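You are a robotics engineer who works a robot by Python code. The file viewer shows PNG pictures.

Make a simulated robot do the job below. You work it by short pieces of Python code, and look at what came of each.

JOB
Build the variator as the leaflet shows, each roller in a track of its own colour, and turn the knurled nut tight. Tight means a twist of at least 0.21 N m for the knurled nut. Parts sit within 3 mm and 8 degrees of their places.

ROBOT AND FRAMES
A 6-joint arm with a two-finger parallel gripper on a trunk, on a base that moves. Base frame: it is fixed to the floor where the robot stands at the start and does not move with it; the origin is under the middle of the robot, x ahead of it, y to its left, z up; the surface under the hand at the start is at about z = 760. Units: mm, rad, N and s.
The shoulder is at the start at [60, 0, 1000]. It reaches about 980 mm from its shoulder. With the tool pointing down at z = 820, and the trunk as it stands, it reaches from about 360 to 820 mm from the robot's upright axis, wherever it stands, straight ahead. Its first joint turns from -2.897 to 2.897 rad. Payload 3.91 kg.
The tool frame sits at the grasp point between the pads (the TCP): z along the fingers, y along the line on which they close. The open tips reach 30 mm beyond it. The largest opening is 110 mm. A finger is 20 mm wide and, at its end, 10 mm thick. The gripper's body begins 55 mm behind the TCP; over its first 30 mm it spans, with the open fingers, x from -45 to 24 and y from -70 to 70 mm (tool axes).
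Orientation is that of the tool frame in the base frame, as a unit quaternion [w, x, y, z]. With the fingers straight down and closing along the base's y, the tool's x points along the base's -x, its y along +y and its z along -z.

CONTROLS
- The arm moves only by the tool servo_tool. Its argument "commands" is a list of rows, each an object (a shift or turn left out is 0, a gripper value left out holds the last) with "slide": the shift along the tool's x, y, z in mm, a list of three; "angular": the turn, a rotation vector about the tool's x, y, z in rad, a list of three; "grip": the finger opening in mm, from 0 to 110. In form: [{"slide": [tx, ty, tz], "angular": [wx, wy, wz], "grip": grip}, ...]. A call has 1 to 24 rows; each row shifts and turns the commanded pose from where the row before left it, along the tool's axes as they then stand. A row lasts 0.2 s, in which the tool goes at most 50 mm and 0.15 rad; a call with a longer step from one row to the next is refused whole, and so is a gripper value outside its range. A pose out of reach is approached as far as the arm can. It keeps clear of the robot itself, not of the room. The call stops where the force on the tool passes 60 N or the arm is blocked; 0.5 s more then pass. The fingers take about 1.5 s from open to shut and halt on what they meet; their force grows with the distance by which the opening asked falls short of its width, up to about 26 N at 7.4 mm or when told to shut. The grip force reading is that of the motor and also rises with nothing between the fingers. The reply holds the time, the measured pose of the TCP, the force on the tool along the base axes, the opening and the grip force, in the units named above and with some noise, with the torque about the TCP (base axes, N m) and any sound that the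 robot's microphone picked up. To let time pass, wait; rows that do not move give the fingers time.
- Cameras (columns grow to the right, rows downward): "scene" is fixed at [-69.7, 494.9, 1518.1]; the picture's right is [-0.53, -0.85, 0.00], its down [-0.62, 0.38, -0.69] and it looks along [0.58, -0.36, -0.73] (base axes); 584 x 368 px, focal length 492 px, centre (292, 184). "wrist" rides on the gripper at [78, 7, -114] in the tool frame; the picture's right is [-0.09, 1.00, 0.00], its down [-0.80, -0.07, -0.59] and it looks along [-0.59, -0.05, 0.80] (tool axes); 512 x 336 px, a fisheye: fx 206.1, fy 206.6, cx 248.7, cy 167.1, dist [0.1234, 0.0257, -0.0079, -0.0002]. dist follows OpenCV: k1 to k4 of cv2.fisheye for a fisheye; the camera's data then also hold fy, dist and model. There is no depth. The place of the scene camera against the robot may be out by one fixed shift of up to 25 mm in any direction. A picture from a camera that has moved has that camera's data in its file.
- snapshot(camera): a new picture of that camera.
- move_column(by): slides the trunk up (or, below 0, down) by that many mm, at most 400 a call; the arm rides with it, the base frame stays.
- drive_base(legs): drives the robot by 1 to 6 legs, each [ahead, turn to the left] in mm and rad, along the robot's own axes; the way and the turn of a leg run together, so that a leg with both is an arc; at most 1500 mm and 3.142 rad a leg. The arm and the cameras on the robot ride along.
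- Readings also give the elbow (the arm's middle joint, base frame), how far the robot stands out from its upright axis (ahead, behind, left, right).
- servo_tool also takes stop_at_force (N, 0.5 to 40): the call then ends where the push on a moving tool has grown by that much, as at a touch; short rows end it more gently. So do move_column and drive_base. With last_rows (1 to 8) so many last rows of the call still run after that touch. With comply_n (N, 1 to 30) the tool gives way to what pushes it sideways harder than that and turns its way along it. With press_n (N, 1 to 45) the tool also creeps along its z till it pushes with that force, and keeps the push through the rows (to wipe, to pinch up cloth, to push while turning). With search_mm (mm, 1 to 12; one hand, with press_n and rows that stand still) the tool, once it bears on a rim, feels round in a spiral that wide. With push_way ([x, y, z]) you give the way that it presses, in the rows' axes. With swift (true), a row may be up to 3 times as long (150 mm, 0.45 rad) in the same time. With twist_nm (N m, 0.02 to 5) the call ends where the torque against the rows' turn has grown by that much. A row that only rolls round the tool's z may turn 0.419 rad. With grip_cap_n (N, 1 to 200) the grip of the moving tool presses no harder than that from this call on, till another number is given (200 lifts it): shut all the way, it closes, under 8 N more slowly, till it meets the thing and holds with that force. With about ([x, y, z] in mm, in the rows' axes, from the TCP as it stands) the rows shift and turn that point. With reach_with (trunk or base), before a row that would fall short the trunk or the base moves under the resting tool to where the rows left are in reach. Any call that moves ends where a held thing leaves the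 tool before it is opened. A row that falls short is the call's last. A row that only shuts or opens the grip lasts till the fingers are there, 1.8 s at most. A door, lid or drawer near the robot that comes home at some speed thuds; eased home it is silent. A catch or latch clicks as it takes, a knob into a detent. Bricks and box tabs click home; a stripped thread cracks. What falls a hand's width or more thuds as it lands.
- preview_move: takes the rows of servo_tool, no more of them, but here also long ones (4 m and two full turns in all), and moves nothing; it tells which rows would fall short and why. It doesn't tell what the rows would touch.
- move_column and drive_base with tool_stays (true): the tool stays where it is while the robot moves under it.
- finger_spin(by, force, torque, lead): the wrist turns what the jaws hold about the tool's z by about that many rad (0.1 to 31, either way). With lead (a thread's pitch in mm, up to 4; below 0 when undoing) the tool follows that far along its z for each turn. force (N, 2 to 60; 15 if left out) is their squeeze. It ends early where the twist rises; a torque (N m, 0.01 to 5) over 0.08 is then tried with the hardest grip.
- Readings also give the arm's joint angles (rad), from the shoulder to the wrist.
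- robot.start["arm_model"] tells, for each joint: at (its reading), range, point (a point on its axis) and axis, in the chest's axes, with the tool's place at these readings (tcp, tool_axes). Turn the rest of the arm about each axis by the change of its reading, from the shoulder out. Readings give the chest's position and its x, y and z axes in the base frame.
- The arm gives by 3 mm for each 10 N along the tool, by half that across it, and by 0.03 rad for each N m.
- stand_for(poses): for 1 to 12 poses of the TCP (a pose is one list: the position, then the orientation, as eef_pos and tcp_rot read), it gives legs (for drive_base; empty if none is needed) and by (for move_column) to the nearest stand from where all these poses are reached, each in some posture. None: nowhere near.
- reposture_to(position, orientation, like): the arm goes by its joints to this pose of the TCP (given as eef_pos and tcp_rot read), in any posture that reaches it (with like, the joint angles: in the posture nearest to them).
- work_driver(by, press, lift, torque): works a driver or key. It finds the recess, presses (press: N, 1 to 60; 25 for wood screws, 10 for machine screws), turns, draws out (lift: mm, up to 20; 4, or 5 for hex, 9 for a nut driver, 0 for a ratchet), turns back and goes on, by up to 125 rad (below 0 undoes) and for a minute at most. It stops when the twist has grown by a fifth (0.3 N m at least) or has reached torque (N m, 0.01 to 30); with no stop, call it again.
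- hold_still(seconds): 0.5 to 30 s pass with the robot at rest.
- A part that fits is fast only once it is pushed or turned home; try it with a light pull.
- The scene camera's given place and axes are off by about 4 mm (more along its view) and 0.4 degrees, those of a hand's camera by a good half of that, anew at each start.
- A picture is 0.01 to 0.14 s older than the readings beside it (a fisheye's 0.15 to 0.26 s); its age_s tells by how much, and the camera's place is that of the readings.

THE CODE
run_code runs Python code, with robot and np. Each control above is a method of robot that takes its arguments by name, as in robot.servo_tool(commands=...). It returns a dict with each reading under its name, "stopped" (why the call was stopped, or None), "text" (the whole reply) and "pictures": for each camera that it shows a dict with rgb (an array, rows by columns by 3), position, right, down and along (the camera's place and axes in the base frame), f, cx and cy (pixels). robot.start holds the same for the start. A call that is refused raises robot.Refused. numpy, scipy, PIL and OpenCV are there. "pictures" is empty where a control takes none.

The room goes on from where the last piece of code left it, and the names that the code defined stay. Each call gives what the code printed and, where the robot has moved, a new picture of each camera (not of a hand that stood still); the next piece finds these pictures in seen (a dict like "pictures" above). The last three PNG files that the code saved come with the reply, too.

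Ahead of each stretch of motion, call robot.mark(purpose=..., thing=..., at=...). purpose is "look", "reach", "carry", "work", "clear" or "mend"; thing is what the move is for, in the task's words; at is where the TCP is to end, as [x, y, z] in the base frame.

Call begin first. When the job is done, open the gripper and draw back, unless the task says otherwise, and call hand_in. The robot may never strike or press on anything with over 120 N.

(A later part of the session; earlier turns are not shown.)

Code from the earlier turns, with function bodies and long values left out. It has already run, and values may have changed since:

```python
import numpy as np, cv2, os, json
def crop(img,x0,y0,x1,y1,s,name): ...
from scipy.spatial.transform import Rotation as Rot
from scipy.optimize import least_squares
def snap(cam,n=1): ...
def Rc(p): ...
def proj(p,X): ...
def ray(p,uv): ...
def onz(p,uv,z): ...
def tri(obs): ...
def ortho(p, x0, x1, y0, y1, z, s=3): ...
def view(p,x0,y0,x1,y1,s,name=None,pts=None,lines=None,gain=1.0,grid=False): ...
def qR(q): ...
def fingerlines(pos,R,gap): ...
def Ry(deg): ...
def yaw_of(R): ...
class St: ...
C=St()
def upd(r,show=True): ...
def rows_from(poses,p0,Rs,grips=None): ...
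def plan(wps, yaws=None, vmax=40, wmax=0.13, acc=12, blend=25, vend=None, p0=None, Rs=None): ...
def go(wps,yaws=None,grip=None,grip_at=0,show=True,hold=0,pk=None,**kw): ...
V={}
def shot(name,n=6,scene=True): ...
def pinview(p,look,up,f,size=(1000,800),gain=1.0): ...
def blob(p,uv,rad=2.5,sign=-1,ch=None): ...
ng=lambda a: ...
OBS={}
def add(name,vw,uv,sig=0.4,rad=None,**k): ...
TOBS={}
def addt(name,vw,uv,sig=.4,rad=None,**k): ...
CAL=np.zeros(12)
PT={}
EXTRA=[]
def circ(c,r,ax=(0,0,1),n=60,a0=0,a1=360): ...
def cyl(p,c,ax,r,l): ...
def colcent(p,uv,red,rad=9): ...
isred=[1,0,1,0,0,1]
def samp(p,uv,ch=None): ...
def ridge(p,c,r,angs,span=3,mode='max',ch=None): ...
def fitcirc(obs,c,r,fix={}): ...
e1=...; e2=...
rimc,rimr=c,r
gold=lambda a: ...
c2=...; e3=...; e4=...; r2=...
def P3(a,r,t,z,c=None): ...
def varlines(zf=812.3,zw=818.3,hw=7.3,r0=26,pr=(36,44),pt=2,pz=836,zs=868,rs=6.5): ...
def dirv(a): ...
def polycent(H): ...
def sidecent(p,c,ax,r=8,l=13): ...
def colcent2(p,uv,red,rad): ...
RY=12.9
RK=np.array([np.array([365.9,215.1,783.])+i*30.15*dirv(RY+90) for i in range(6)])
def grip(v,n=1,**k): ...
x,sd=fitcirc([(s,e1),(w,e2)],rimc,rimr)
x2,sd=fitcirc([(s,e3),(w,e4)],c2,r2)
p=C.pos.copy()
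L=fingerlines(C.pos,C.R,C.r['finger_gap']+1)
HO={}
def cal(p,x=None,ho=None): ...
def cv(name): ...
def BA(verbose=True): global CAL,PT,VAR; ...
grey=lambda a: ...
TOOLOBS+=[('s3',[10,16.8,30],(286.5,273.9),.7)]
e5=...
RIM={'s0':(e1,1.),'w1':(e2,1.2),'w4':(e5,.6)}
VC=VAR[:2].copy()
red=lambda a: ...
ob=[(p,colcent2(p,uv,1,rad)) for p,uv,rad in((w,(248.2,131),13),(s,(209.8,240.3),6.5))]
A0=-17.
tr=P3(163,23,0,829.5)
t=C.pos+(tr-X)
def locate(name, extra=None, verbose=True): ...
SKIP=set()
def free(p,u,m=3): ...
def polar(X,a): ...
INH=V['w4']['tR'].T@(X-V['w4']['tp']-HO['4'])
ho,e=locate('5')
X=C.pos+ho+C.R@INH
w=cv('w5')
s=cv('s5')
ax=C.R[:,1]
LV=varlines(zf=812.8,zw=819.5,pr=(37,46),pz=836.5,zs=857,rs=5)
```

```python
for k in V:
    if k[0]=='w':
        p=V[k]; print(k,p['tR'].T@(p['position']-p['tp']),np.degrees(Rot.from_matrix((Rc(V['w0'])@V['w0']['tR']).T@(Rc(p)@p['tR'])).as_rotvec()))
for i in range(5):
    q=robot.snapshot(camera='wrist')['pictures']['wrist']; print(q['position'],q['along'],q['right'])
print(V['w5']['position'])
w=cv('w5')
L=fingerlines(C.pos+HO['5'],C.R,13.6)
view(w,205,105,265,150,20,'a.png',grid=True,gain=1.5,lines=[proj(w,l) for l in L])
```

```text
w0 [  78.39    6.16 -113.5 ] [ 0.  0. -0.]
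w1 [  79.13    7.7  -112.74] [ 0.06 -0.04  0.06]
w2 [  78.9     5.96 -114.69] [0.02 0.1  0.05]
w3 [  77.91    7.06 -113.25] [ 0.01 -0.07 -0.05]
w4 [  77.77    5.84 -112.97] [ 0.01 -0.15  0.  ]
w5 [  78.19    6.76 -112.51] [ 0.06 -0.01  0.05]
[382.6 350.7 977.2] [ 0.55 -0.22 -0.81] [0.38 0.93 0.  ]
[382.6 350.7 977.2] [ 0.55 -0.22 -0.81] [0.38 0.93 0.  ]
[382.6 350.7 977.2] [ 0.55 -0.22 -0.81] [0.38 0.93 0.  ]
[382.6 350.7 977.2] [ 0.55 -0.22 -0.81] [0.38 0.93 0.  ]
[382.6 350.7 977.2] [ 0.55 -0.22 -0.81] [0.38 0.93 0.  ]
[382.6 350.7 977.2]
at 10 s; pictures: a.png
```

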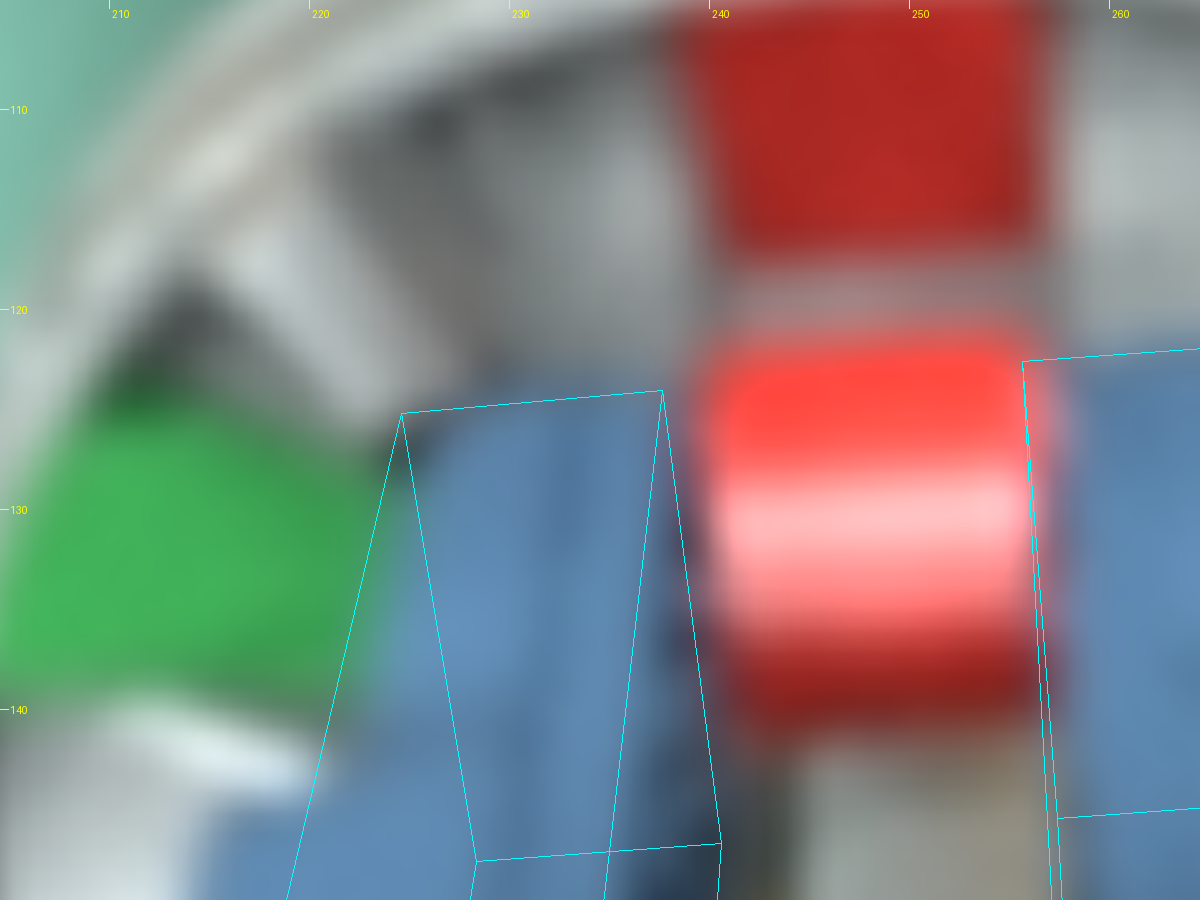

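```python
wk=[k for k in V if k[0]=='w']
MNT=np.mean([V[k]['tR'].T@(V[k]['position']-V[k]['tp']) for k in wk],0)
MR=Rot.from_matrix([V[k]['tR'].T@Rc(V[k]).T for k in wk]).mean().as_matrix()
def fixw(p):
    if 'raw' not in p: p['raw']=(p['position'].copy(),Rc(p).copy(),p['tR'].copy())
    tR=Rot.from_matrix([p['raw'][2],Rot.from_matrix(p['raw'][1].T@MR.T).as_matrix()]).mean().as_matrix()
    p['tR']=tR; p['position']=p['tp']+tR@MNT; p['right'],p['down'],p['along']=(tR@MR).T
for k in wk: fixw(V[k])
_shot=shot
def shot(name,n=6,scene=True):
    o=_shot(name,n,scene); fixw(V['w'+name]); return o
w=cal(V['w5'])
for k in('bB','bC','bA'):
    u=proj(w,PT[k])[0]; add(k,'w5',u,.4 if k!='bA' else .7,6,sign=1,ch=grey)
for k,rad in(('nut',5),('rs2',3),('drum',5)): add(k,'w5',proj(w,PT[k])[0],.4,rad)
RIM['w5']=(e,.6)
TOOLOBS+=[('w5',[10,-11.8,30],(231.6,123.6),.7),('w5',[10,11.8,30],(263.7,121.2),.7)]
BA()
VC=VAR[:2].copy()
for n,ws,ss in(('4',(248.2,131.3),(209.9,240.2)),('5',(248.2,131.5),(211.9,241.4))):
    X,e_=tri([(cv('w'+n),ws),(cv('s'+n),ss)]); print(X,e_,V['w'+n]['tR'].T@(X-V['w'+n]['tp']-HO[n]),polar(X,163),polar(V['w'+n]['tp']+HO[n],163))
```

```text
moved bA w5 [308.15 134.38] [302.13 137.22]
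cost 47.743552980526744 scene [ 11.08 -11.09   9.38] [-0.48  0.17 -0.23] wrist [-3.54  0.72 -0.19] [ 0.37 -0.21 -0.  ] bar [ 22.72 -63.89  46.06  25.28]
sd [2.34 2.06 2.24] [0.12 0.15 0.14] [0.65 0.27 0.92] [0.1  0.14 0.12]
VAR [476.27 316.26 825.41  45.37] [0.7  0.55 1.09 0.17]
HO {'0': array([ 0.31,  0.25, -0.11]), '1': array([-0.4 , -0.33, -0.22]), '2': array([ 0.01, -0.45,  0.65]), '3': array([-0.43, -0.15, -0.21]), '4': array([-0.  ,  0.2 , -0.11]), '5': array([0.48, 0.51, 0.11])}
rs1 [313.97 375.48 769.1 ] [0.73 0.77 1.09]
rs2 [386.87 199.52 769.03] [0.69 0.7  1.1 ]
bB [420.7  351.55 769.81] [0.71 0.64 1.24]
bC [441.55 259.93 769.77] [0.72 0.63 1.23]
nut [495.45 433.9  774.9 ] [1.14 1.01 1.89]
drum [443.3   33.09 814.35] [0.8  0.84 1.13]
srs [519.21  52.47 776.53] [5.6  4.73 7.99]
bb1 [539.42 -77.7  769.55] [1.51 1.6  1.52]
shoe [558.28 146.04 779.89] [1.44 0.97 2.08]
plate [ 597.99 -269.56  773.18] [3.9  4.61 5.42]
gnut [ 504.08 -298.29  771.6 ] [2.6  3.92 4.39]
bush [699.68 200.06 793.89] [2.27 1.18 2.5 ]
ring [476.57 316.42 818.85] [1.46 0.89 2.05]
bA [512.18 372.15 769.76] [1.24 0.86 1.27]
  res bA w4 [-0.14  0.77]
  res bA w5 [ 5.61 -2.48]
  res tool s0 [-0.63  0.52]
  res tool s0 [-0.61 -0.18]
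  res tool s1 [ 0.63 -0.12]
  res tool w5 [0.61 0.2 ]
[453.33 325.18 839.25] [array([ 0.1, -0. ]), array([ 0., -0.])] [ 1.93 -0.32 31.33] [ 24.54  -1.82 839.25] [ 22.58  -2.13 870.59]
[454.28 321.97 832.34] [array([-0.2,  0.1]), array([-0.1,  0. ])] [ 1.23 -0.61 32.27] [ 22.7    0.97 832.34] [ 21.4    0.43 864.61]
at 10 s; pictures: none, as the robot has not moved
```

```python
del OBS['bA']['w5']
robot.mark(purpose='carry',thing='red roller',at=P3(163,20.6,-.3,852.5).tolist())
h=np.array([.3,.35,0])
t=P3(163,20.6,-.3,861)-h
r=go([t+[0,0,2.5],t],[-16,-16],pk=dict(vmax=3,acc=3,vend=2,blend=1),stop_at_force=4)
print(polar(C.pos+h,163))
if not r['stopped']:
    t=P3(163,20.6,-.3,852.6)-h
    r=go([np.r_[t[:2],860],t],[-16,-16],pk=dict(vmax=3,acc=3,vend=1.5,blend=1),stop_at_force=4)
    print(polar(C.pos+h,163))
w,s=shot('6'); ho,e=locate('6'); print(polar(C.pos+ho,163))
w=cv('w6');s=cv('s6')
LV=varlines(zf=812.3,zw=819,pr=(36,45),pz=836,zs=857,rs=5)
view(w,190,90,310,190,10,'a.png',grid=True,gain=1.2,lines=[proj(w,l) for l in LV])
view(s,185,220,235,268,20,'b.png',grid=True,gain=1.6)
```

```text
t 11.4 pos [455.2 321.9 864. ] yaw -16.6 tilt [0.02 0.11] F [0.2, 0.4, 0.1] M [0.02, -0.01, 0.0] gap 12.6 gf 9.1 stopped stopped in row 2: the force on the tool changed by as much as was asked; the commanded pose now lies on the row's line, as far along as the tool got
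time_s: 11.4
eef_pos: [455.2, 321.9, 864.0]
tcp_rot: [0.0, 0.144, 0.99, 0.001]
ft_force: [0.2, 0.4, 0.1]
moment: [0.02, -0.01, 0.0]
finger_gap: 12.6
gripper_force: 9.1
joint angles: [-0.682, 0.539, 0.0, 1.885, 0.002, 0.716, 0.969]
elbow: [242.6, 152.4, 1323.0]
joints allow a turn about the tool's z of: [1.92, -3.84]
trunk travel left (down, up): [-425.0, 185.0]
robot x, y, heading: [1.1, -1.0, 0.004]
stands out: [516.0, 260.0, 382.0, 263.0]
chest position: [0.7, -0.6, 999.5]
chest axes: [[1.0, 0.0, -0.0002], [0.0, 1.0, -0.0001], [0.0002, 0.0001, 1.0]]
stopped in row 2: the force on the tool changed by as much as was asked; the commanded pose now lies on the row's line, as far along as the tool got
[ 21.61   0.35 864.  ]
hand offset [0.45 0.38 0.27] n 21 4 rms 0.3438217094166233
[ 21.48   0.27 864.27]
at 11 s; pictures: scene, wrist, a.png, b.png
```

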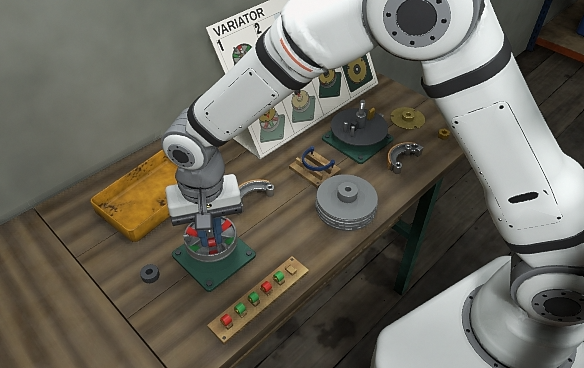

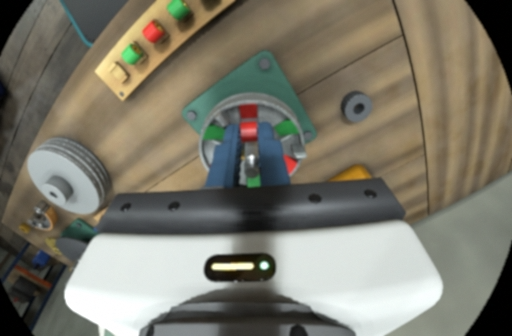

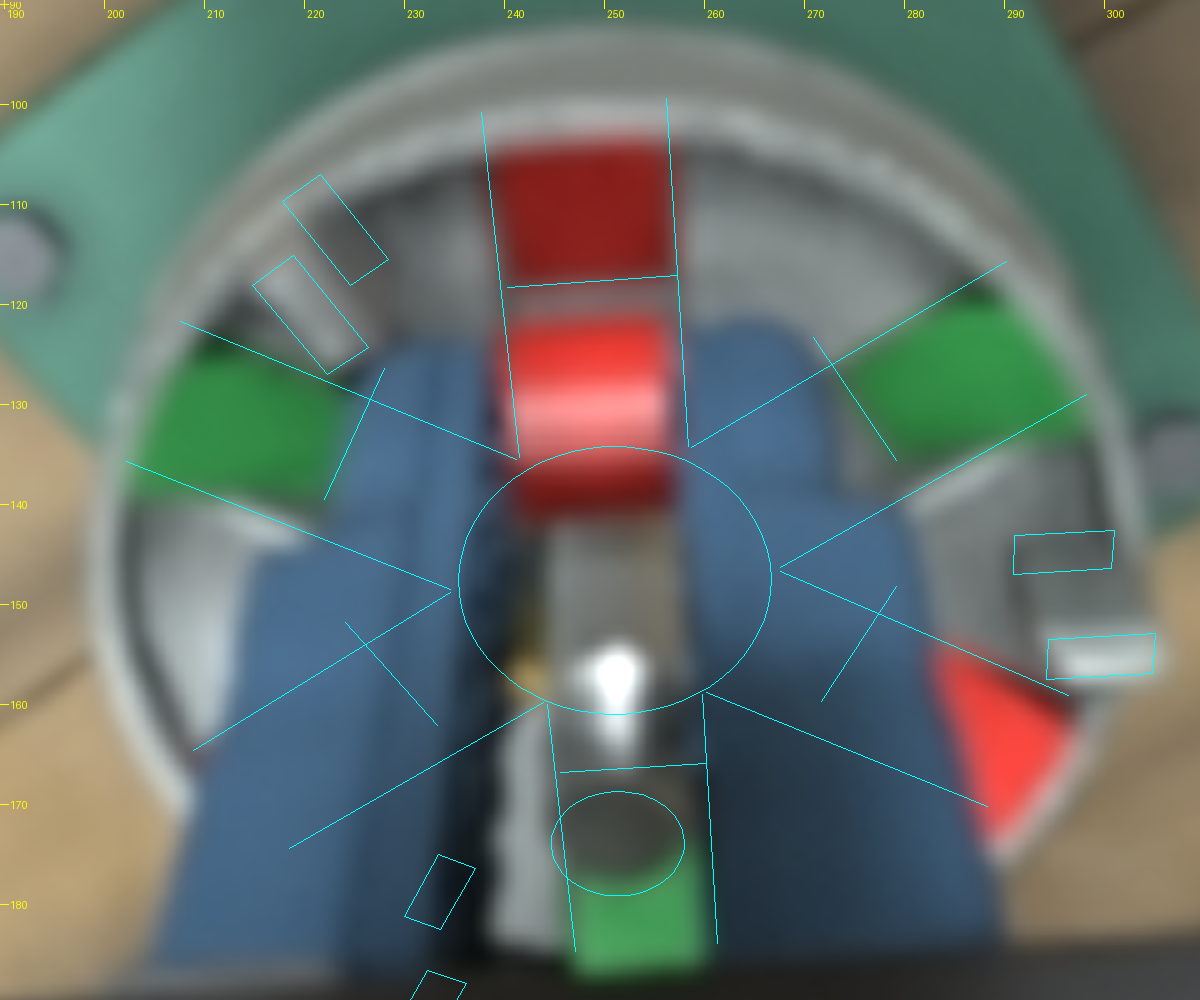

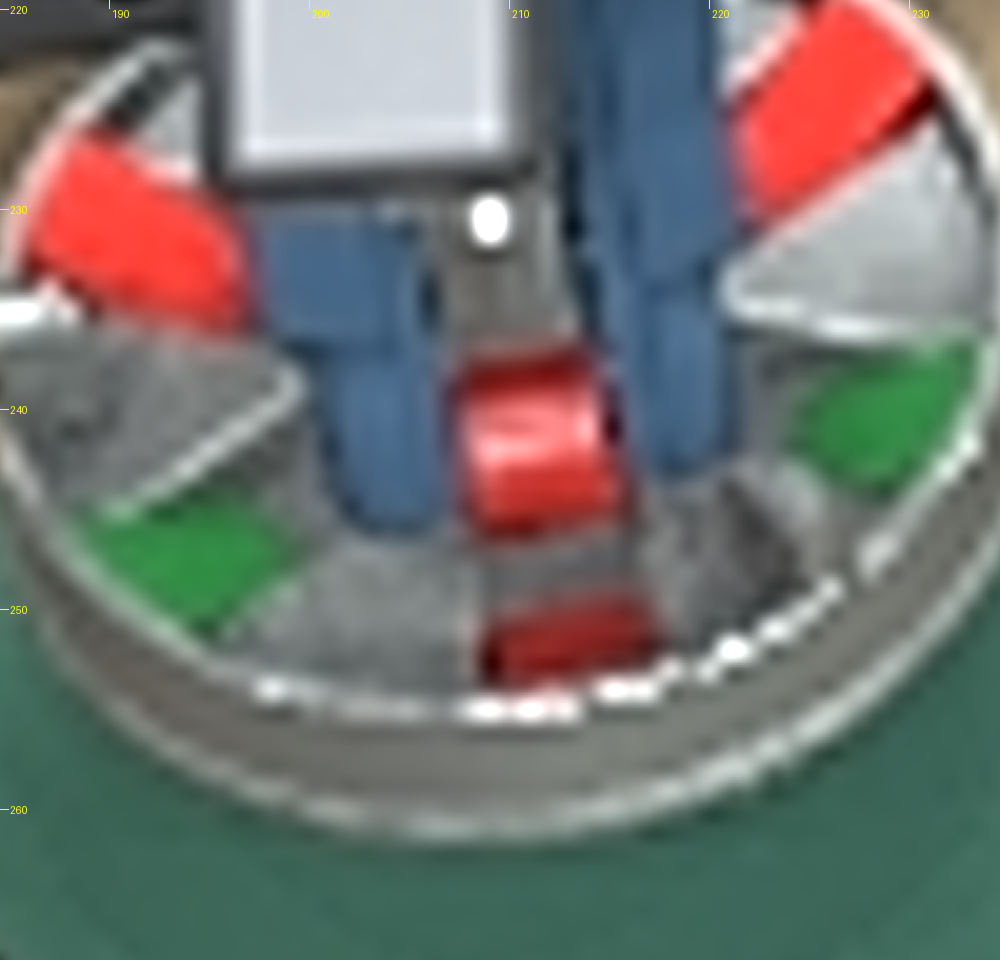

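```python
robot.mark(purpose='mend',thing='red roller',at=P3(163,19.9,-.4,854).tolist())
h=np.array([.4,.35,0])
t=P3(163,19.8,-.4,865.2)-h
r=go([t],[-16],pk=dict(vmax=3,acc=3,vend=2),hold=1)
print(polar(C.pos+h,163))
if polar(C.pos+h,163)[0]<20.5:
    t=P3(163,19.9,-.4,853.5)-h
    r=go([np.r_[t[:2],862],t],[-16,-16],pk=dict(vmax=3,acc=3,vend=1.5,blend=1),stop_at_force=4)
    print(polar(C.pos+h,163))
w,s=shot('7'); ho,e=locate('7'); print(polar(C.pos+ho,163))
w=cv('w7');s=cv('s7')
LV=varlines(zf=812.3,zw=819,pr=(36,45),pz=834,zs=857,rs=5)
view(w,190,90,310,190,10,'a.png',grid=True,gain=1.2,lines=[proj(w,l) for l in LV])
view(s,185,220,235,268,20,'b.png',grid=True,gain=1.6)
```

```text
t 12.3 pos [456.6 324.2 866.2] yaw -15.5 tilt [-0.26 -0.2 ] F [0.1, 0.4, -0.4] M [-0.02, -0.01, 0.01] gap 12.6 gf 8.3 stopped None
[ 20.85  -2.29 866.2 ]
hand offset [ 0.43 -1.22 -0.45] n 22 4 rms 0.5134690255790897
[ 20.37  -0.8  865.75]
at 12 s; pictures: scene, wrist, a.png, b.png
```

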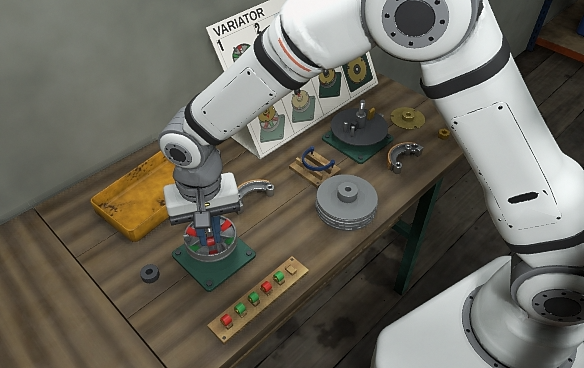

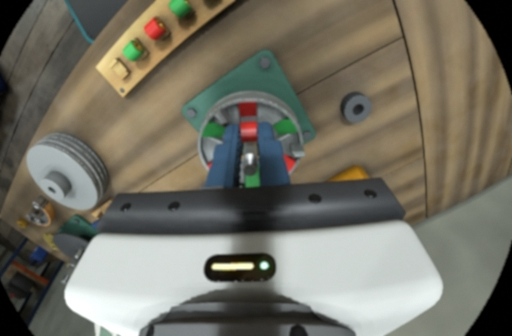

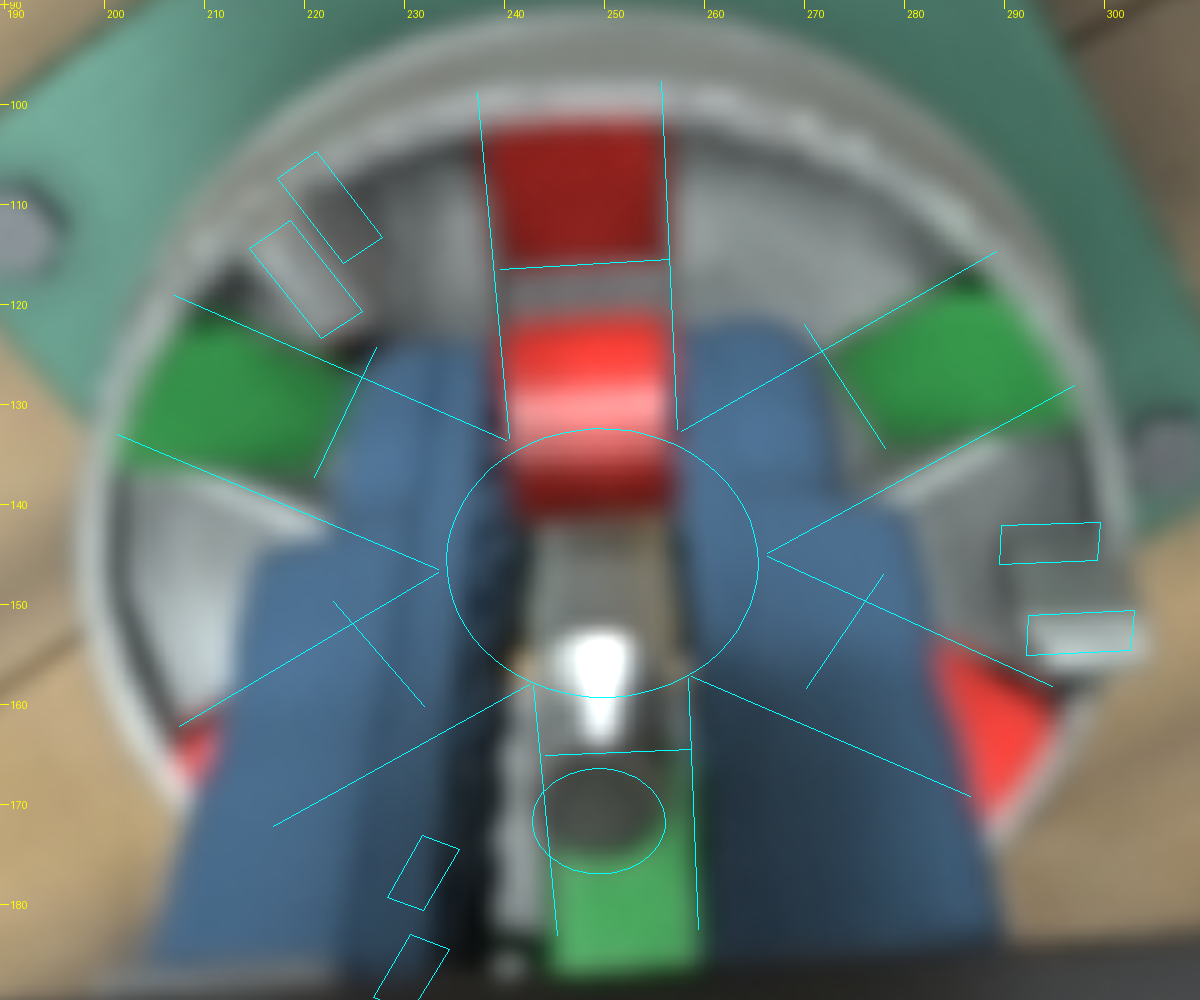

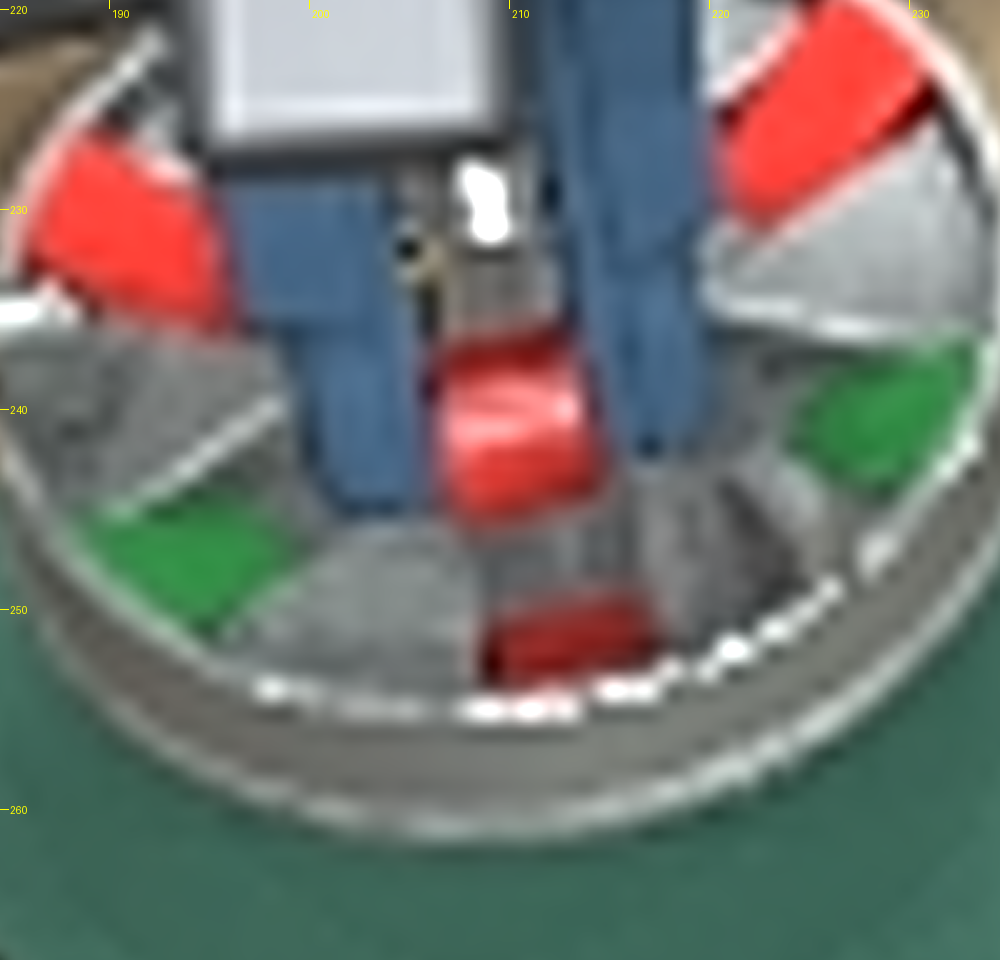

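```python
def rel(steps,show=True,grips=None,**kw):
    # steps: list of shifts in base axes, no turn
    rows=[{'slide':[float(v) for v in Ry(yaw_of(C.R)).T@np.array(d,float)]} for d in steps]
    if grips:
        for i,g in grips.items(): rows[i]['grip']=g; C.grip=g
    r=robot.servo_tool(commands=rows,**kw); return upd(r,show)
robot.mark(purpose='carry',thing='red roller',at=P3(163,20,-.6,853).tolist())
d=-.3*dirv(163)
r=rel([d+[0,0,-2],[0,0,-3],[0,0,-3],[0,0,-2.5],[0,0,-1.5],[0,0,-1]],stop_at_force=4)
w,s=shot('8'); ho,e=locate('8'); print(polar(C.pos+ho,163))
for k in('w6','w7','w8'): p=V[k]; print(k,p['raw'][0]-p['position'],HO[k[1:]])
w=cv('w8');s=cv('s8')
view(w,190,90,310,190,10,'a.png',grid=True,gain=1.2,lines=[proj(w,l) for l in LV])
view(s,185,220,235,268,20,'b.png',grid=True,gain=1.6)
```

```text
t 13.8 pos [458.2 322.  853.8] yaw -15.5 tilt [-0.26 -0.2 ] F [0.4, -1.1, 0.2] M [0.03, 0.01, -0.02] gap 12.6 gf 9.5 stopped None
hand offset [-0.3   0.36 -0.1 ] n 22 4 rms 0.36342770462320917
[ 19.35  -0.46 853.7 ]
w6 [ 0.88 -0.2   1.05] [0.45 0.38 0.27]
w7 [ 1.08  0.04 -0.06] [ 0.43 -1.22 -0.45]
w8 [-0.27  0.75  0.61] [-0.3   0.36 -0.1 ]
at 14 s; pictures: scene, wrist, a.png, b.png
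```

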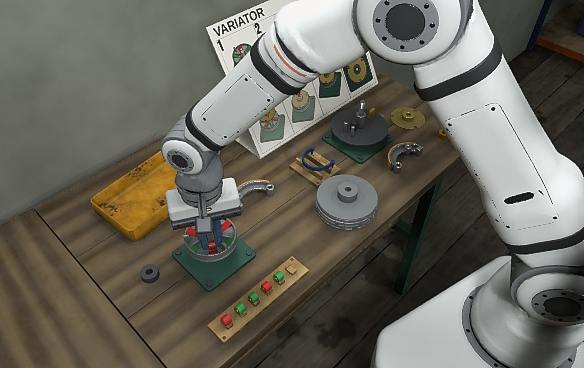

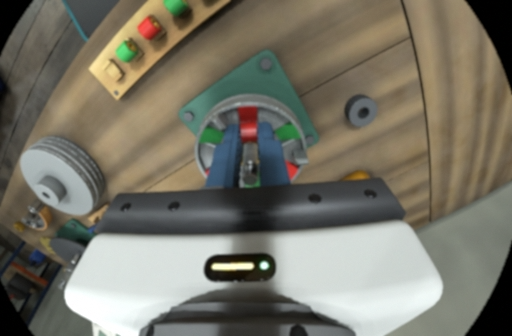

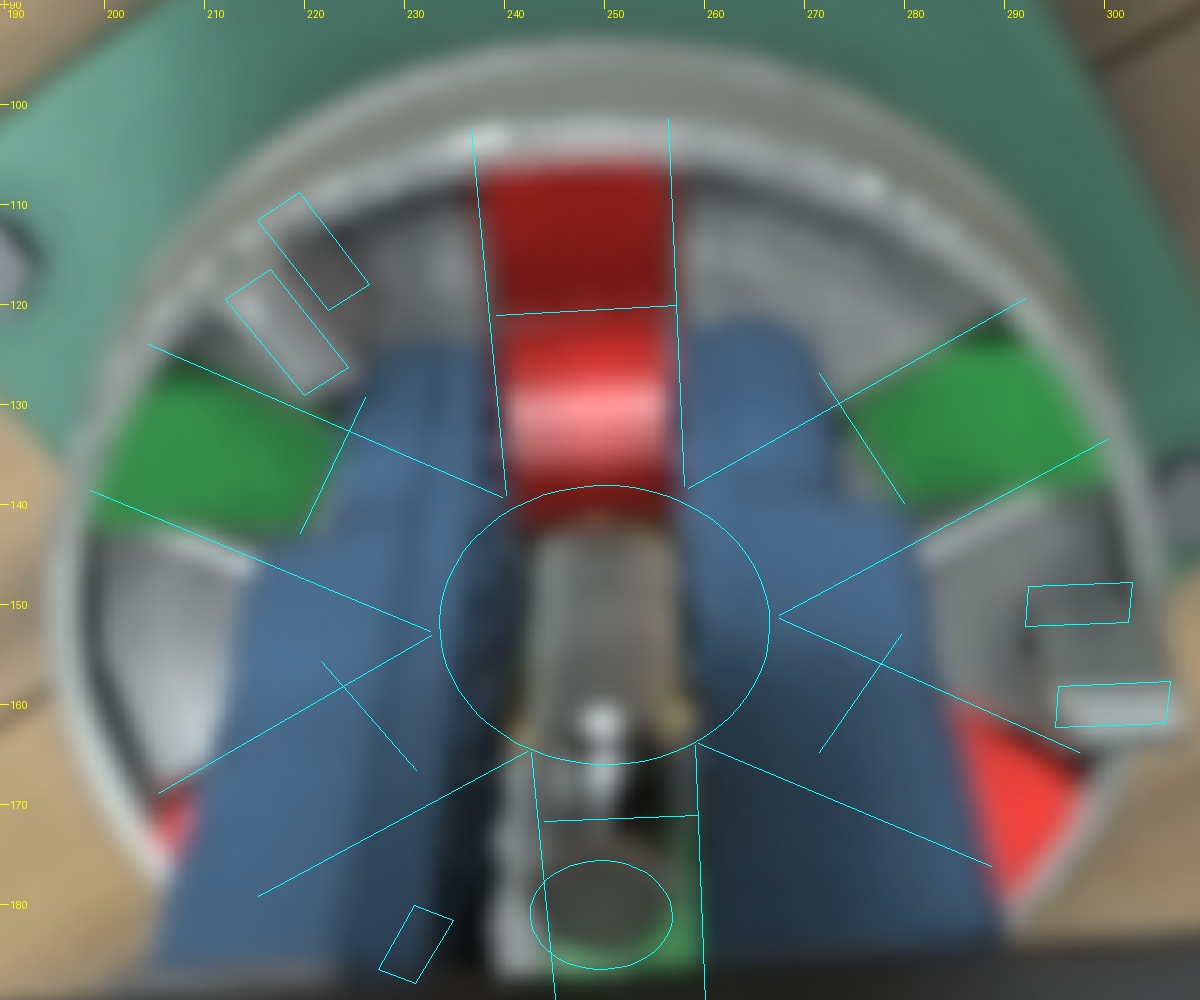

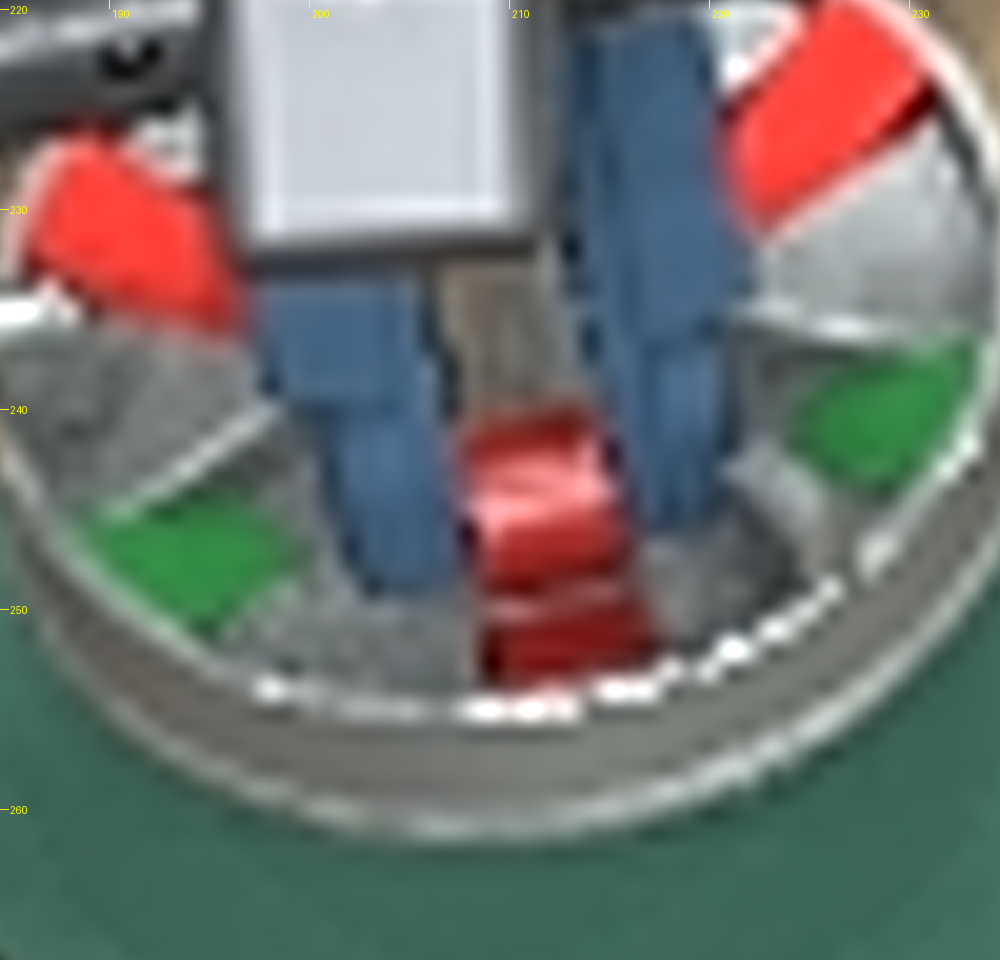

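```python
def fixw(p):
    if 'raw' not in p: p['raw']=(p['position'].copy(),Rc(p).copy(),p['tR'].copy(),p['tp'].copy())
    tR=Rot.from_matrix([p['raw'][2],Rot.from_matrix(p['raw'][1].T@MR.T).as_matrix()]).mean().as_matrix()
    if len(p['raw'])==3: p['raw']=p['raw']+(p['tp'].copy(),)
    p['tp']=.6*p['raw'][3]+.4*(p['raw'][0]-tR@MNT)
    p['tR']=tR; p['position']=p['tp']+tR@MNT; p['right'],p['down'],p['along']=(tR@MR).T
for k in V:
    if k[0]=='w':
        fixw(V[k]); V['s'+k[1:]]['tp']=V[k]['tp']; V['s'+k[1:]]['tR']=V[k]['tR']
robot.mark(purpose='clear',thing='red roller',at=C.pos.tolist())
r=grip(16.2)
w,s=shot('9')
view(w,190,90,310,190,10,'a.png',grid=True,gain=1.2)
view(s,185,220,235,268,20,'b.png',grid=True,gain=1.6)
for n in '78':
    w=cal(V['w'+n])
    for k in('bB','bC'): add(k,'w'+n,proj(w,PT[k])[0],.4,6,sign=1,ch=grey)
    for k,rad in(('nut',5),('rs2',3),('drum',5)): add(k,'w'+n,proj(w,PT[k])[0],.4,rad)
BA(False); VC=VAR[:2].copy()
```

```text
t 14.5 pos [458.3 322.  853.3] yaw -15.5 tilt [-0.26 -0.2 ] F [0.5, -0.2, 0.4] M [-0.02, -0.01, 0.0] gap 16.4 gf 0.1 stopped None
cost 39.47560040009324 scene [ 10.62 -11.     9.55] [-0.48  0.15 -0.23] wrist [-3.44  0.72 -0.22] [ 0.37 -0.24 -0.01] bar [ 22.78 -63.93  46.08  25.29]
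sd [2.33 2.01 2.26] [0.12 0.15 0.13] [0.65 0.26 0.92] [0.1  0.14 0.11]
VAR [476.31 316.38 825.43  45.39] [0.64 0.52 1.05 0.17]
HO {'0': array([ 0.2 ,  0.47, -0.03]), '1': array([-0.05, -0.62,  0.02]), '2': array([ 0.07, -0.17,  0.15]), '3': array([-0.57, -0.25, -0.22]), '4': array([-0.07,  0.67,  0.01]), '5': array([0.44, 0.54, 0.4 ]), '6': array([0.45, 0.38, 0.27]), '7': array([ 0.05, -1.12, -0.15]), '8': array([-0.14,  0.22, -0.17])}
at 15 s; pictures: scene, wrist, a.png, b.png
```

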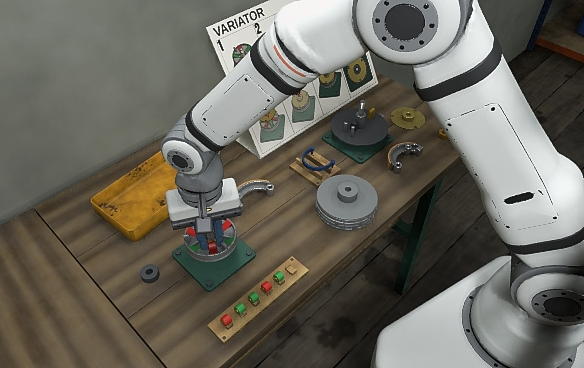

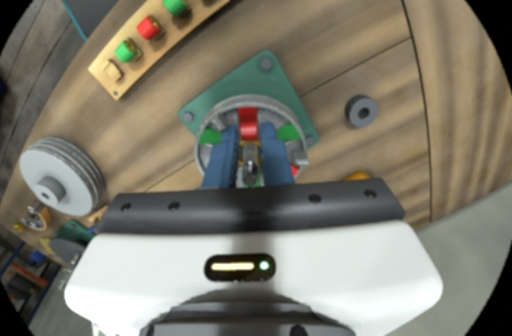

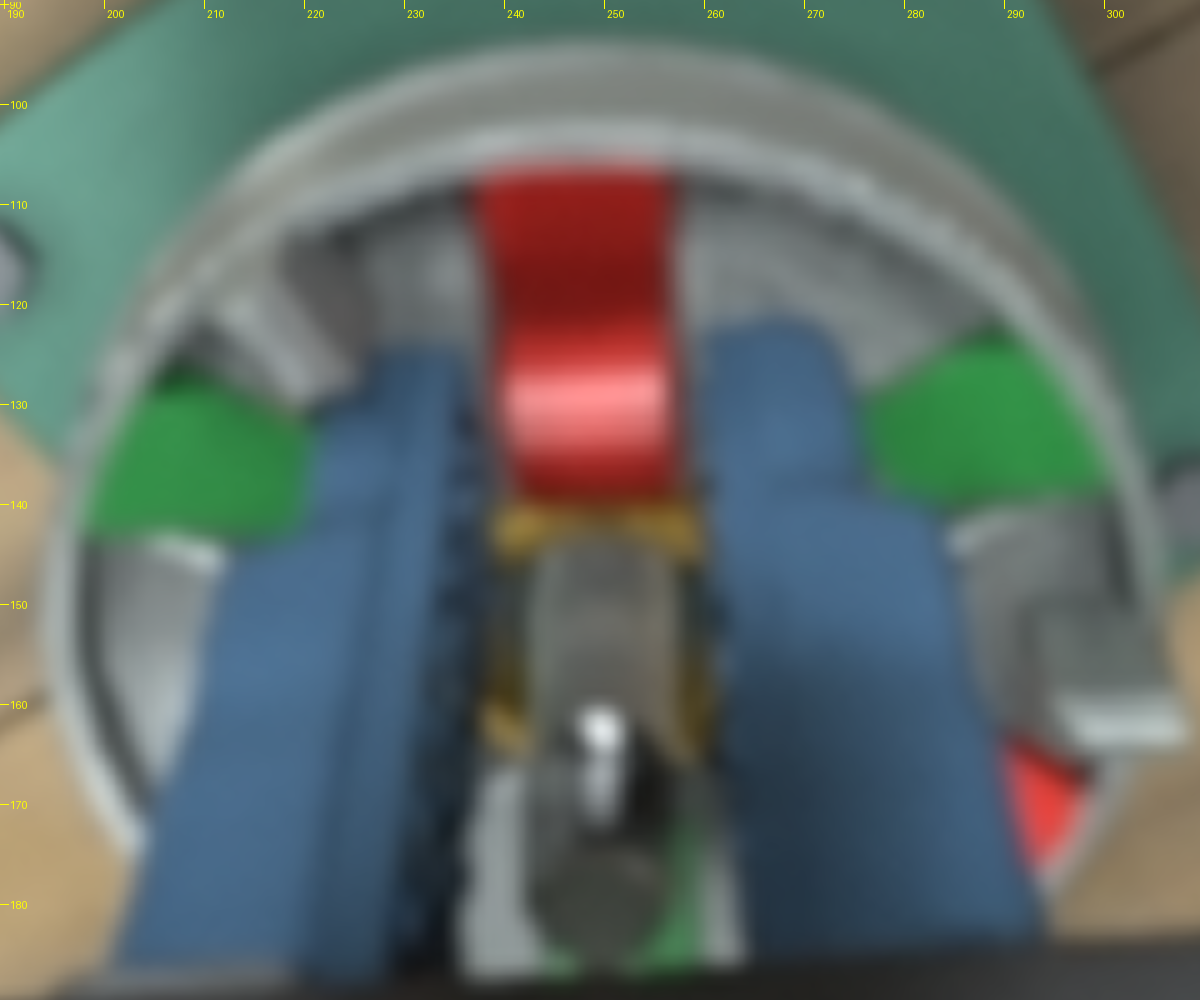

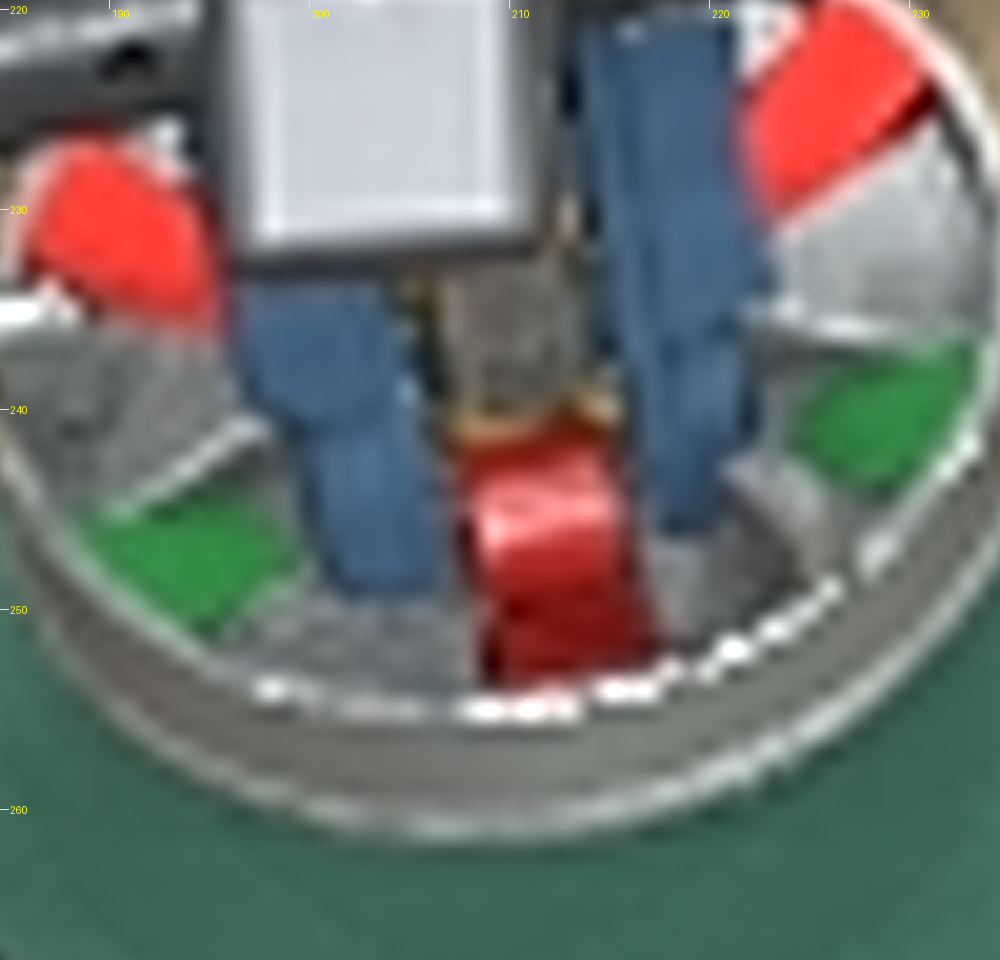

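```python
for k in sorted(V):
    if k[0]=='w':
        p=V[k]; Rcam=p['raw'][1].T@MR.T; print(k,np.degrees(p['raw'][2][:2,2]),'%.2f'%yaw_of(p['raw'][2]),np.degrees(Rcam[:2,2]),'%.2f'%yaw_of(Rcam))
# rollers again with the present calibration
def fitroller(X0,red,views,ax):
    ob=[]
    for vw,rad,sg in views:
        p=cv(vw); ob.append((p,colcent2(p,sidecent(p,X0,ax),red,rad),sg))
    so=least_squares(lambda c:np.concatenate([(sidecent(p,c,ax)-uv)/sg for p,uv,sg in ob]),X0,diff_step=1e-4)
    return so.x,so.fun*.3
RO3=[]
for i in range(6):
    vs=[('s0',8,.3),('w1',11,.3)]+([('w2',14,.3)] if i!=1 else [])+([('w3',15,.3)] if i>0 else [])
    X,f=fitroller(RK[i]+[1.5,-1.8,0],isred[i],vs,dirv(RY+90)); RO3.append(X); print(X,f)
RO3=np.array(RO3); A=np.c_[np.ones(6),np.arange(6)]; co=np.linalg.lstsq(A,RO3,rcond=None)[0]; print(co,np.degrees(np.arctan2(-co[1,0],co[1,1])))
RK=A@co; RK[:,2]=RO3[:,2].mean(); print(RK)
```

```text
w0 [0. 0.] 0.11 [ 0.03 -0.03] 0.10
w1 [-0.13  0.1 ] 13.44 [-0.15  0.13] 13.48
w2 [ 0.01 -0.11] 13.21 [ 0.14 -0.09] 13.24
w3 [ 0.13 -0.1 ] 12.74 [ 0.09 -0.12] 12.67
w4 [0.02 0.11] -15.74 [-0.1   0.13] -15.75
w5 [-0.1   0.13] -17.02 [-0.07  0.15] -16.99
w6 [0.02 0.11] -16.55 [-0.03  0.14] -16.40
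w7 [-0.26 -0.2 ] -15.51 [-0.23 -0.34] -15.54
w8 [-0.26 -0.2 ] -15.51 [-0.29 -0.38] -15.49
w9 [-0.26 -0.2 ] -15.51 [-0.29 -0.38] -15.49
[367.06 214.26 781.98] [0.42 0.05 0.05 0.18 0.11 0.01]
[360.11 243.29 783.42] [ 0.29 -0.1   0.08  0.23  0.06 -0.1 ]
[353.88 272.72 782.46] [ 0.33 -0.13  0.08  0.32  0.01  0.24  0.08 -0.37]
[347.15 301.74 783.26] [ 0.21 -0.22 -0.02  0.44 -0.06  0.16  0.21 -0.45]
[340.6  331.16 782.79] [ 0.21 -0.18 -0.02  0.49 -0.02  0.16  0.17 -0.47]
[334.24 360.61 782.03] [ 0.16 -0.26  0.2   0.44 -0.04  0.09  0.06 -0.45]
[[366.89 214.13 782.72]
 [ -6.55  29.27  -0.02]] 12.620954107315603
[[366.89 214.13 782.66]
 [360.34 243.4  782.66]
 [353.78 272.66 782.66]
 [347.23 301.93 782.66]
 [340.68 331.2  782.66]
 [334.13 360.46 782.66]]
at 15 s; pictures: none, as the robot has not moved
```

```python
RY=12.8
LEFT=[1,2,3,4,5]
def est(name):
    C.pos=V['w'+name]['tp']+HO[name]; return C.pos
def locate_rack(name):
    p=V['w'+name]; ax=dirv(RY+90); ob=[]; q=cal(p)
    for i in LEFT:
        u=sidecent(q,RK[i],ax); dist=np.linalg.norm(RK[i]-q['position'])
        hull=cyl(q,RK[i],ax,8,13)[0]
        if all(freeo(p,v) for v in hull): ob.append((RK[i],colcent2(p,u,isred[i],2500/dist)))
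    bs=[]
    for k,rad in(('rs1',3),('rs2',3)):
        u=proj(q,PT[k])[0]
        if free(p,u,5):
            b=blob(p,u,rad)
            if np.linalg.norm(b-u)<3: bs.append((PT[k],b))
    def res(h):
        q=cal(p,ho=h); return np.r_[np.ravel([(sidecent(q,X,ax)-b)/.5 for X,b in ob]),np.ravel([(proj(q,X)[0]-b)/.4 for X,b in bs]),h/.7]
    so=least_squares(res,np.array([.1,.1,.1]),diff_step=None,x_scale=1,jac=lambda h:np.array([(res(h+d)-res(h-d))/.2 for d in np.eye(3)*.1]).T,loss='soft_l1')
    HO[name]=so.x; print('rack: hand offset',so.x,len(ob),len(bs),'rms %.2f'%np.std(so.fun)); return so.x
def freeo(p,u):
    if not(1<u[0]<511 and 1<u[1]<188-(u[0]-170)*.045): return False
    g=p['gap']/2
    for sg in(1,-1):
        pts=np.array([[x,sg*y,z] for x in(10,-10) for y,z in((g+.5,30),(g+10,30),(g+15.5,5),(g+17,-50),(g+.5,-50))],float)
        H=cv2.convexHull(proj(cal(p),p['tp']+pts@p['tR'].T).astype(np.float32))
        if cv2.pointPolygonTest(H,(float(u[0]),float(u[1])),True)>0: return False
    return True
NS=[9]
def nn():
    NS[0]+=1; return str(NS[0])
def to_roller(i,off,name):
    g=RK[i]+off*dirv(RY); p=C.pos.copy(); y=yaw_of(C.R)
    robot.mark(purpose='clear',thing=name,at=[p[0],p[1],880])
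    poses=plan([[p[0],p[1],905],[g[0],g[1],880],[g[0],g[1],828]],[y,RY,RY],vmax=32,acc=8,vend=6,blend=[16,40])
    gr=[None]*len(poses); k=next(j for j,(q,_) in enumerate(poses) if q[2]>893); gr[k]=21; C.grip=21
    rows=rows_from(poses,C.pos,C.R,gr); print(len(rows),'rows; top',max(q[2] for q,_ in poses))
    return rows,g,poses
locate('9'); est('9')
rows,g,poses=to_roller(2,-4,'red roller')
for q,Q in poses: print(q,'%.1f'%yaw_of(Q),np.linalg.norm(q[:2]-VC).round(1))
```

```text
hand offset [-0.12  0.28 -0.82] n 21 4 rms 0.35998416332783295
11 rows; top 899.6640168105131
[458.08 322.57 859.85] -15.5 19.3
[458.08 322.57 874.03] -15.5 19.3
[457.36 322.24 895.21] -15.3 19.8
[434.98 311.73 899.66] -9.5 41.6
[409.87 299.94 893.86] -2.9 68.4
[384.76 288.15 888.05] 3.7 95.8
[363.15 278.   877.02] 9.3 119.5
[352.56 273.03 859.58] 12.1 131.1
[349.98 271.82 843.94] 12.8 134.0
[349.88 271.78 833.31] 12.8 134.1
[349.88 271.78 828.  ] 12.8 134.1
at 15 s; pictures: none, as the robot has not moved
```

```python
def run_to_roller(rows,g,name):
    robot.mark(purpose='reach',thing=name,at=[g[0],g[1],814.3])
    r=upd(robot.servo_tool(commands=rows))
    n=nn(); shot(n); locate_rack(n); est(n); print('est',C.pos,'want',g)
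    return n
def pick_roller(i,g,z=814.2,close=9.5):
    d=np.r_[g[:2],z]-C.pos
    if np.linalg.norm(d[:2])>3: print('far off',d); return None
    r=rel([np.r_[d[:2],d[2]*.35],[0,0,d[2]*.35],[0,0,d[2]*.2],[0,0,d[2]*.1]],stop_at_force=5)
    if r['stopped']: print(r['text']); return None
    r=grip(close); LEFT.remove(i)
    n=nn(); w,s=shot(n); locate_rack(n); est(n)
    inh=w['tR'].T@(RK[i]-C.pos); print('in hand (from rack)',inh)
    w=cv('w'+n); s=cv('s'+n); ax=C.R[:,1]; Xc=C.pos+w['tR']@np.array([inh[0],0,inh[2]])
    view(w,215,100,285,160,12,'a.png',grid=True,gain=1.4,lines=[proj(w,l) for l in fingerlines(C.pos,w['tR'],13)]+cyl(w,Xc,ax,8,13))
    u=proj(s,Xc)[0].astype(int); view(s,u[0]-25,u[1]-25,u[0]+25,u[1]+20,16,'b.png',gain=1.5,lines=cyl(s,Xc,ax,8,13))
    return inh
n=run_to_roller(rows,g,'red roller')
s=cv('s'+n)
view(s,175,203,245,268,14,'c.png',gain=1.3,lines=cyl(s,P3(163,22.3,0,820.3),dirv(73),8,13))
INH=pick_roller(2,g)
```

```text
t 17.1 pos [351.4 271.7 829. ] yaw 12.6 tilt [0.34 0.04] F [0.2, 0.5, 0.7] M [0.0, 0.0, 0.01] gap 21.1 gf 0.0 stopped None
rack: hand offset [-0.35  1.23  1.1 ] 3 2 rms 0.66
est [350.32 273.4  830.12] want [349.88 271.78 782.66]
t 18.2 pos [349.9 271.  810.9] yaw 12.6 tilt [0.34 0.04] F [-0.3, 0.5, -0.5] M [-0.03, 0.02, 0.02] gap 21.1 gf 0.0 stopped None
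t 19.0 pos [349.9 271.  810.7] yaw 12.6 tilt [0.34 0.04] F [0.2, 0.2, 1.1] M [-0.01, -0.03, -0.02] gap 12.5 gf 9.6 stopped None
rack: hand offset [-0.29  0.22 -0.09] 2 2 rms 0.43
in hand (from rack) [-4.44  0.58 28.62]
at 19 s; pictures: scene, wrist, c.png, a.png, b.png
```

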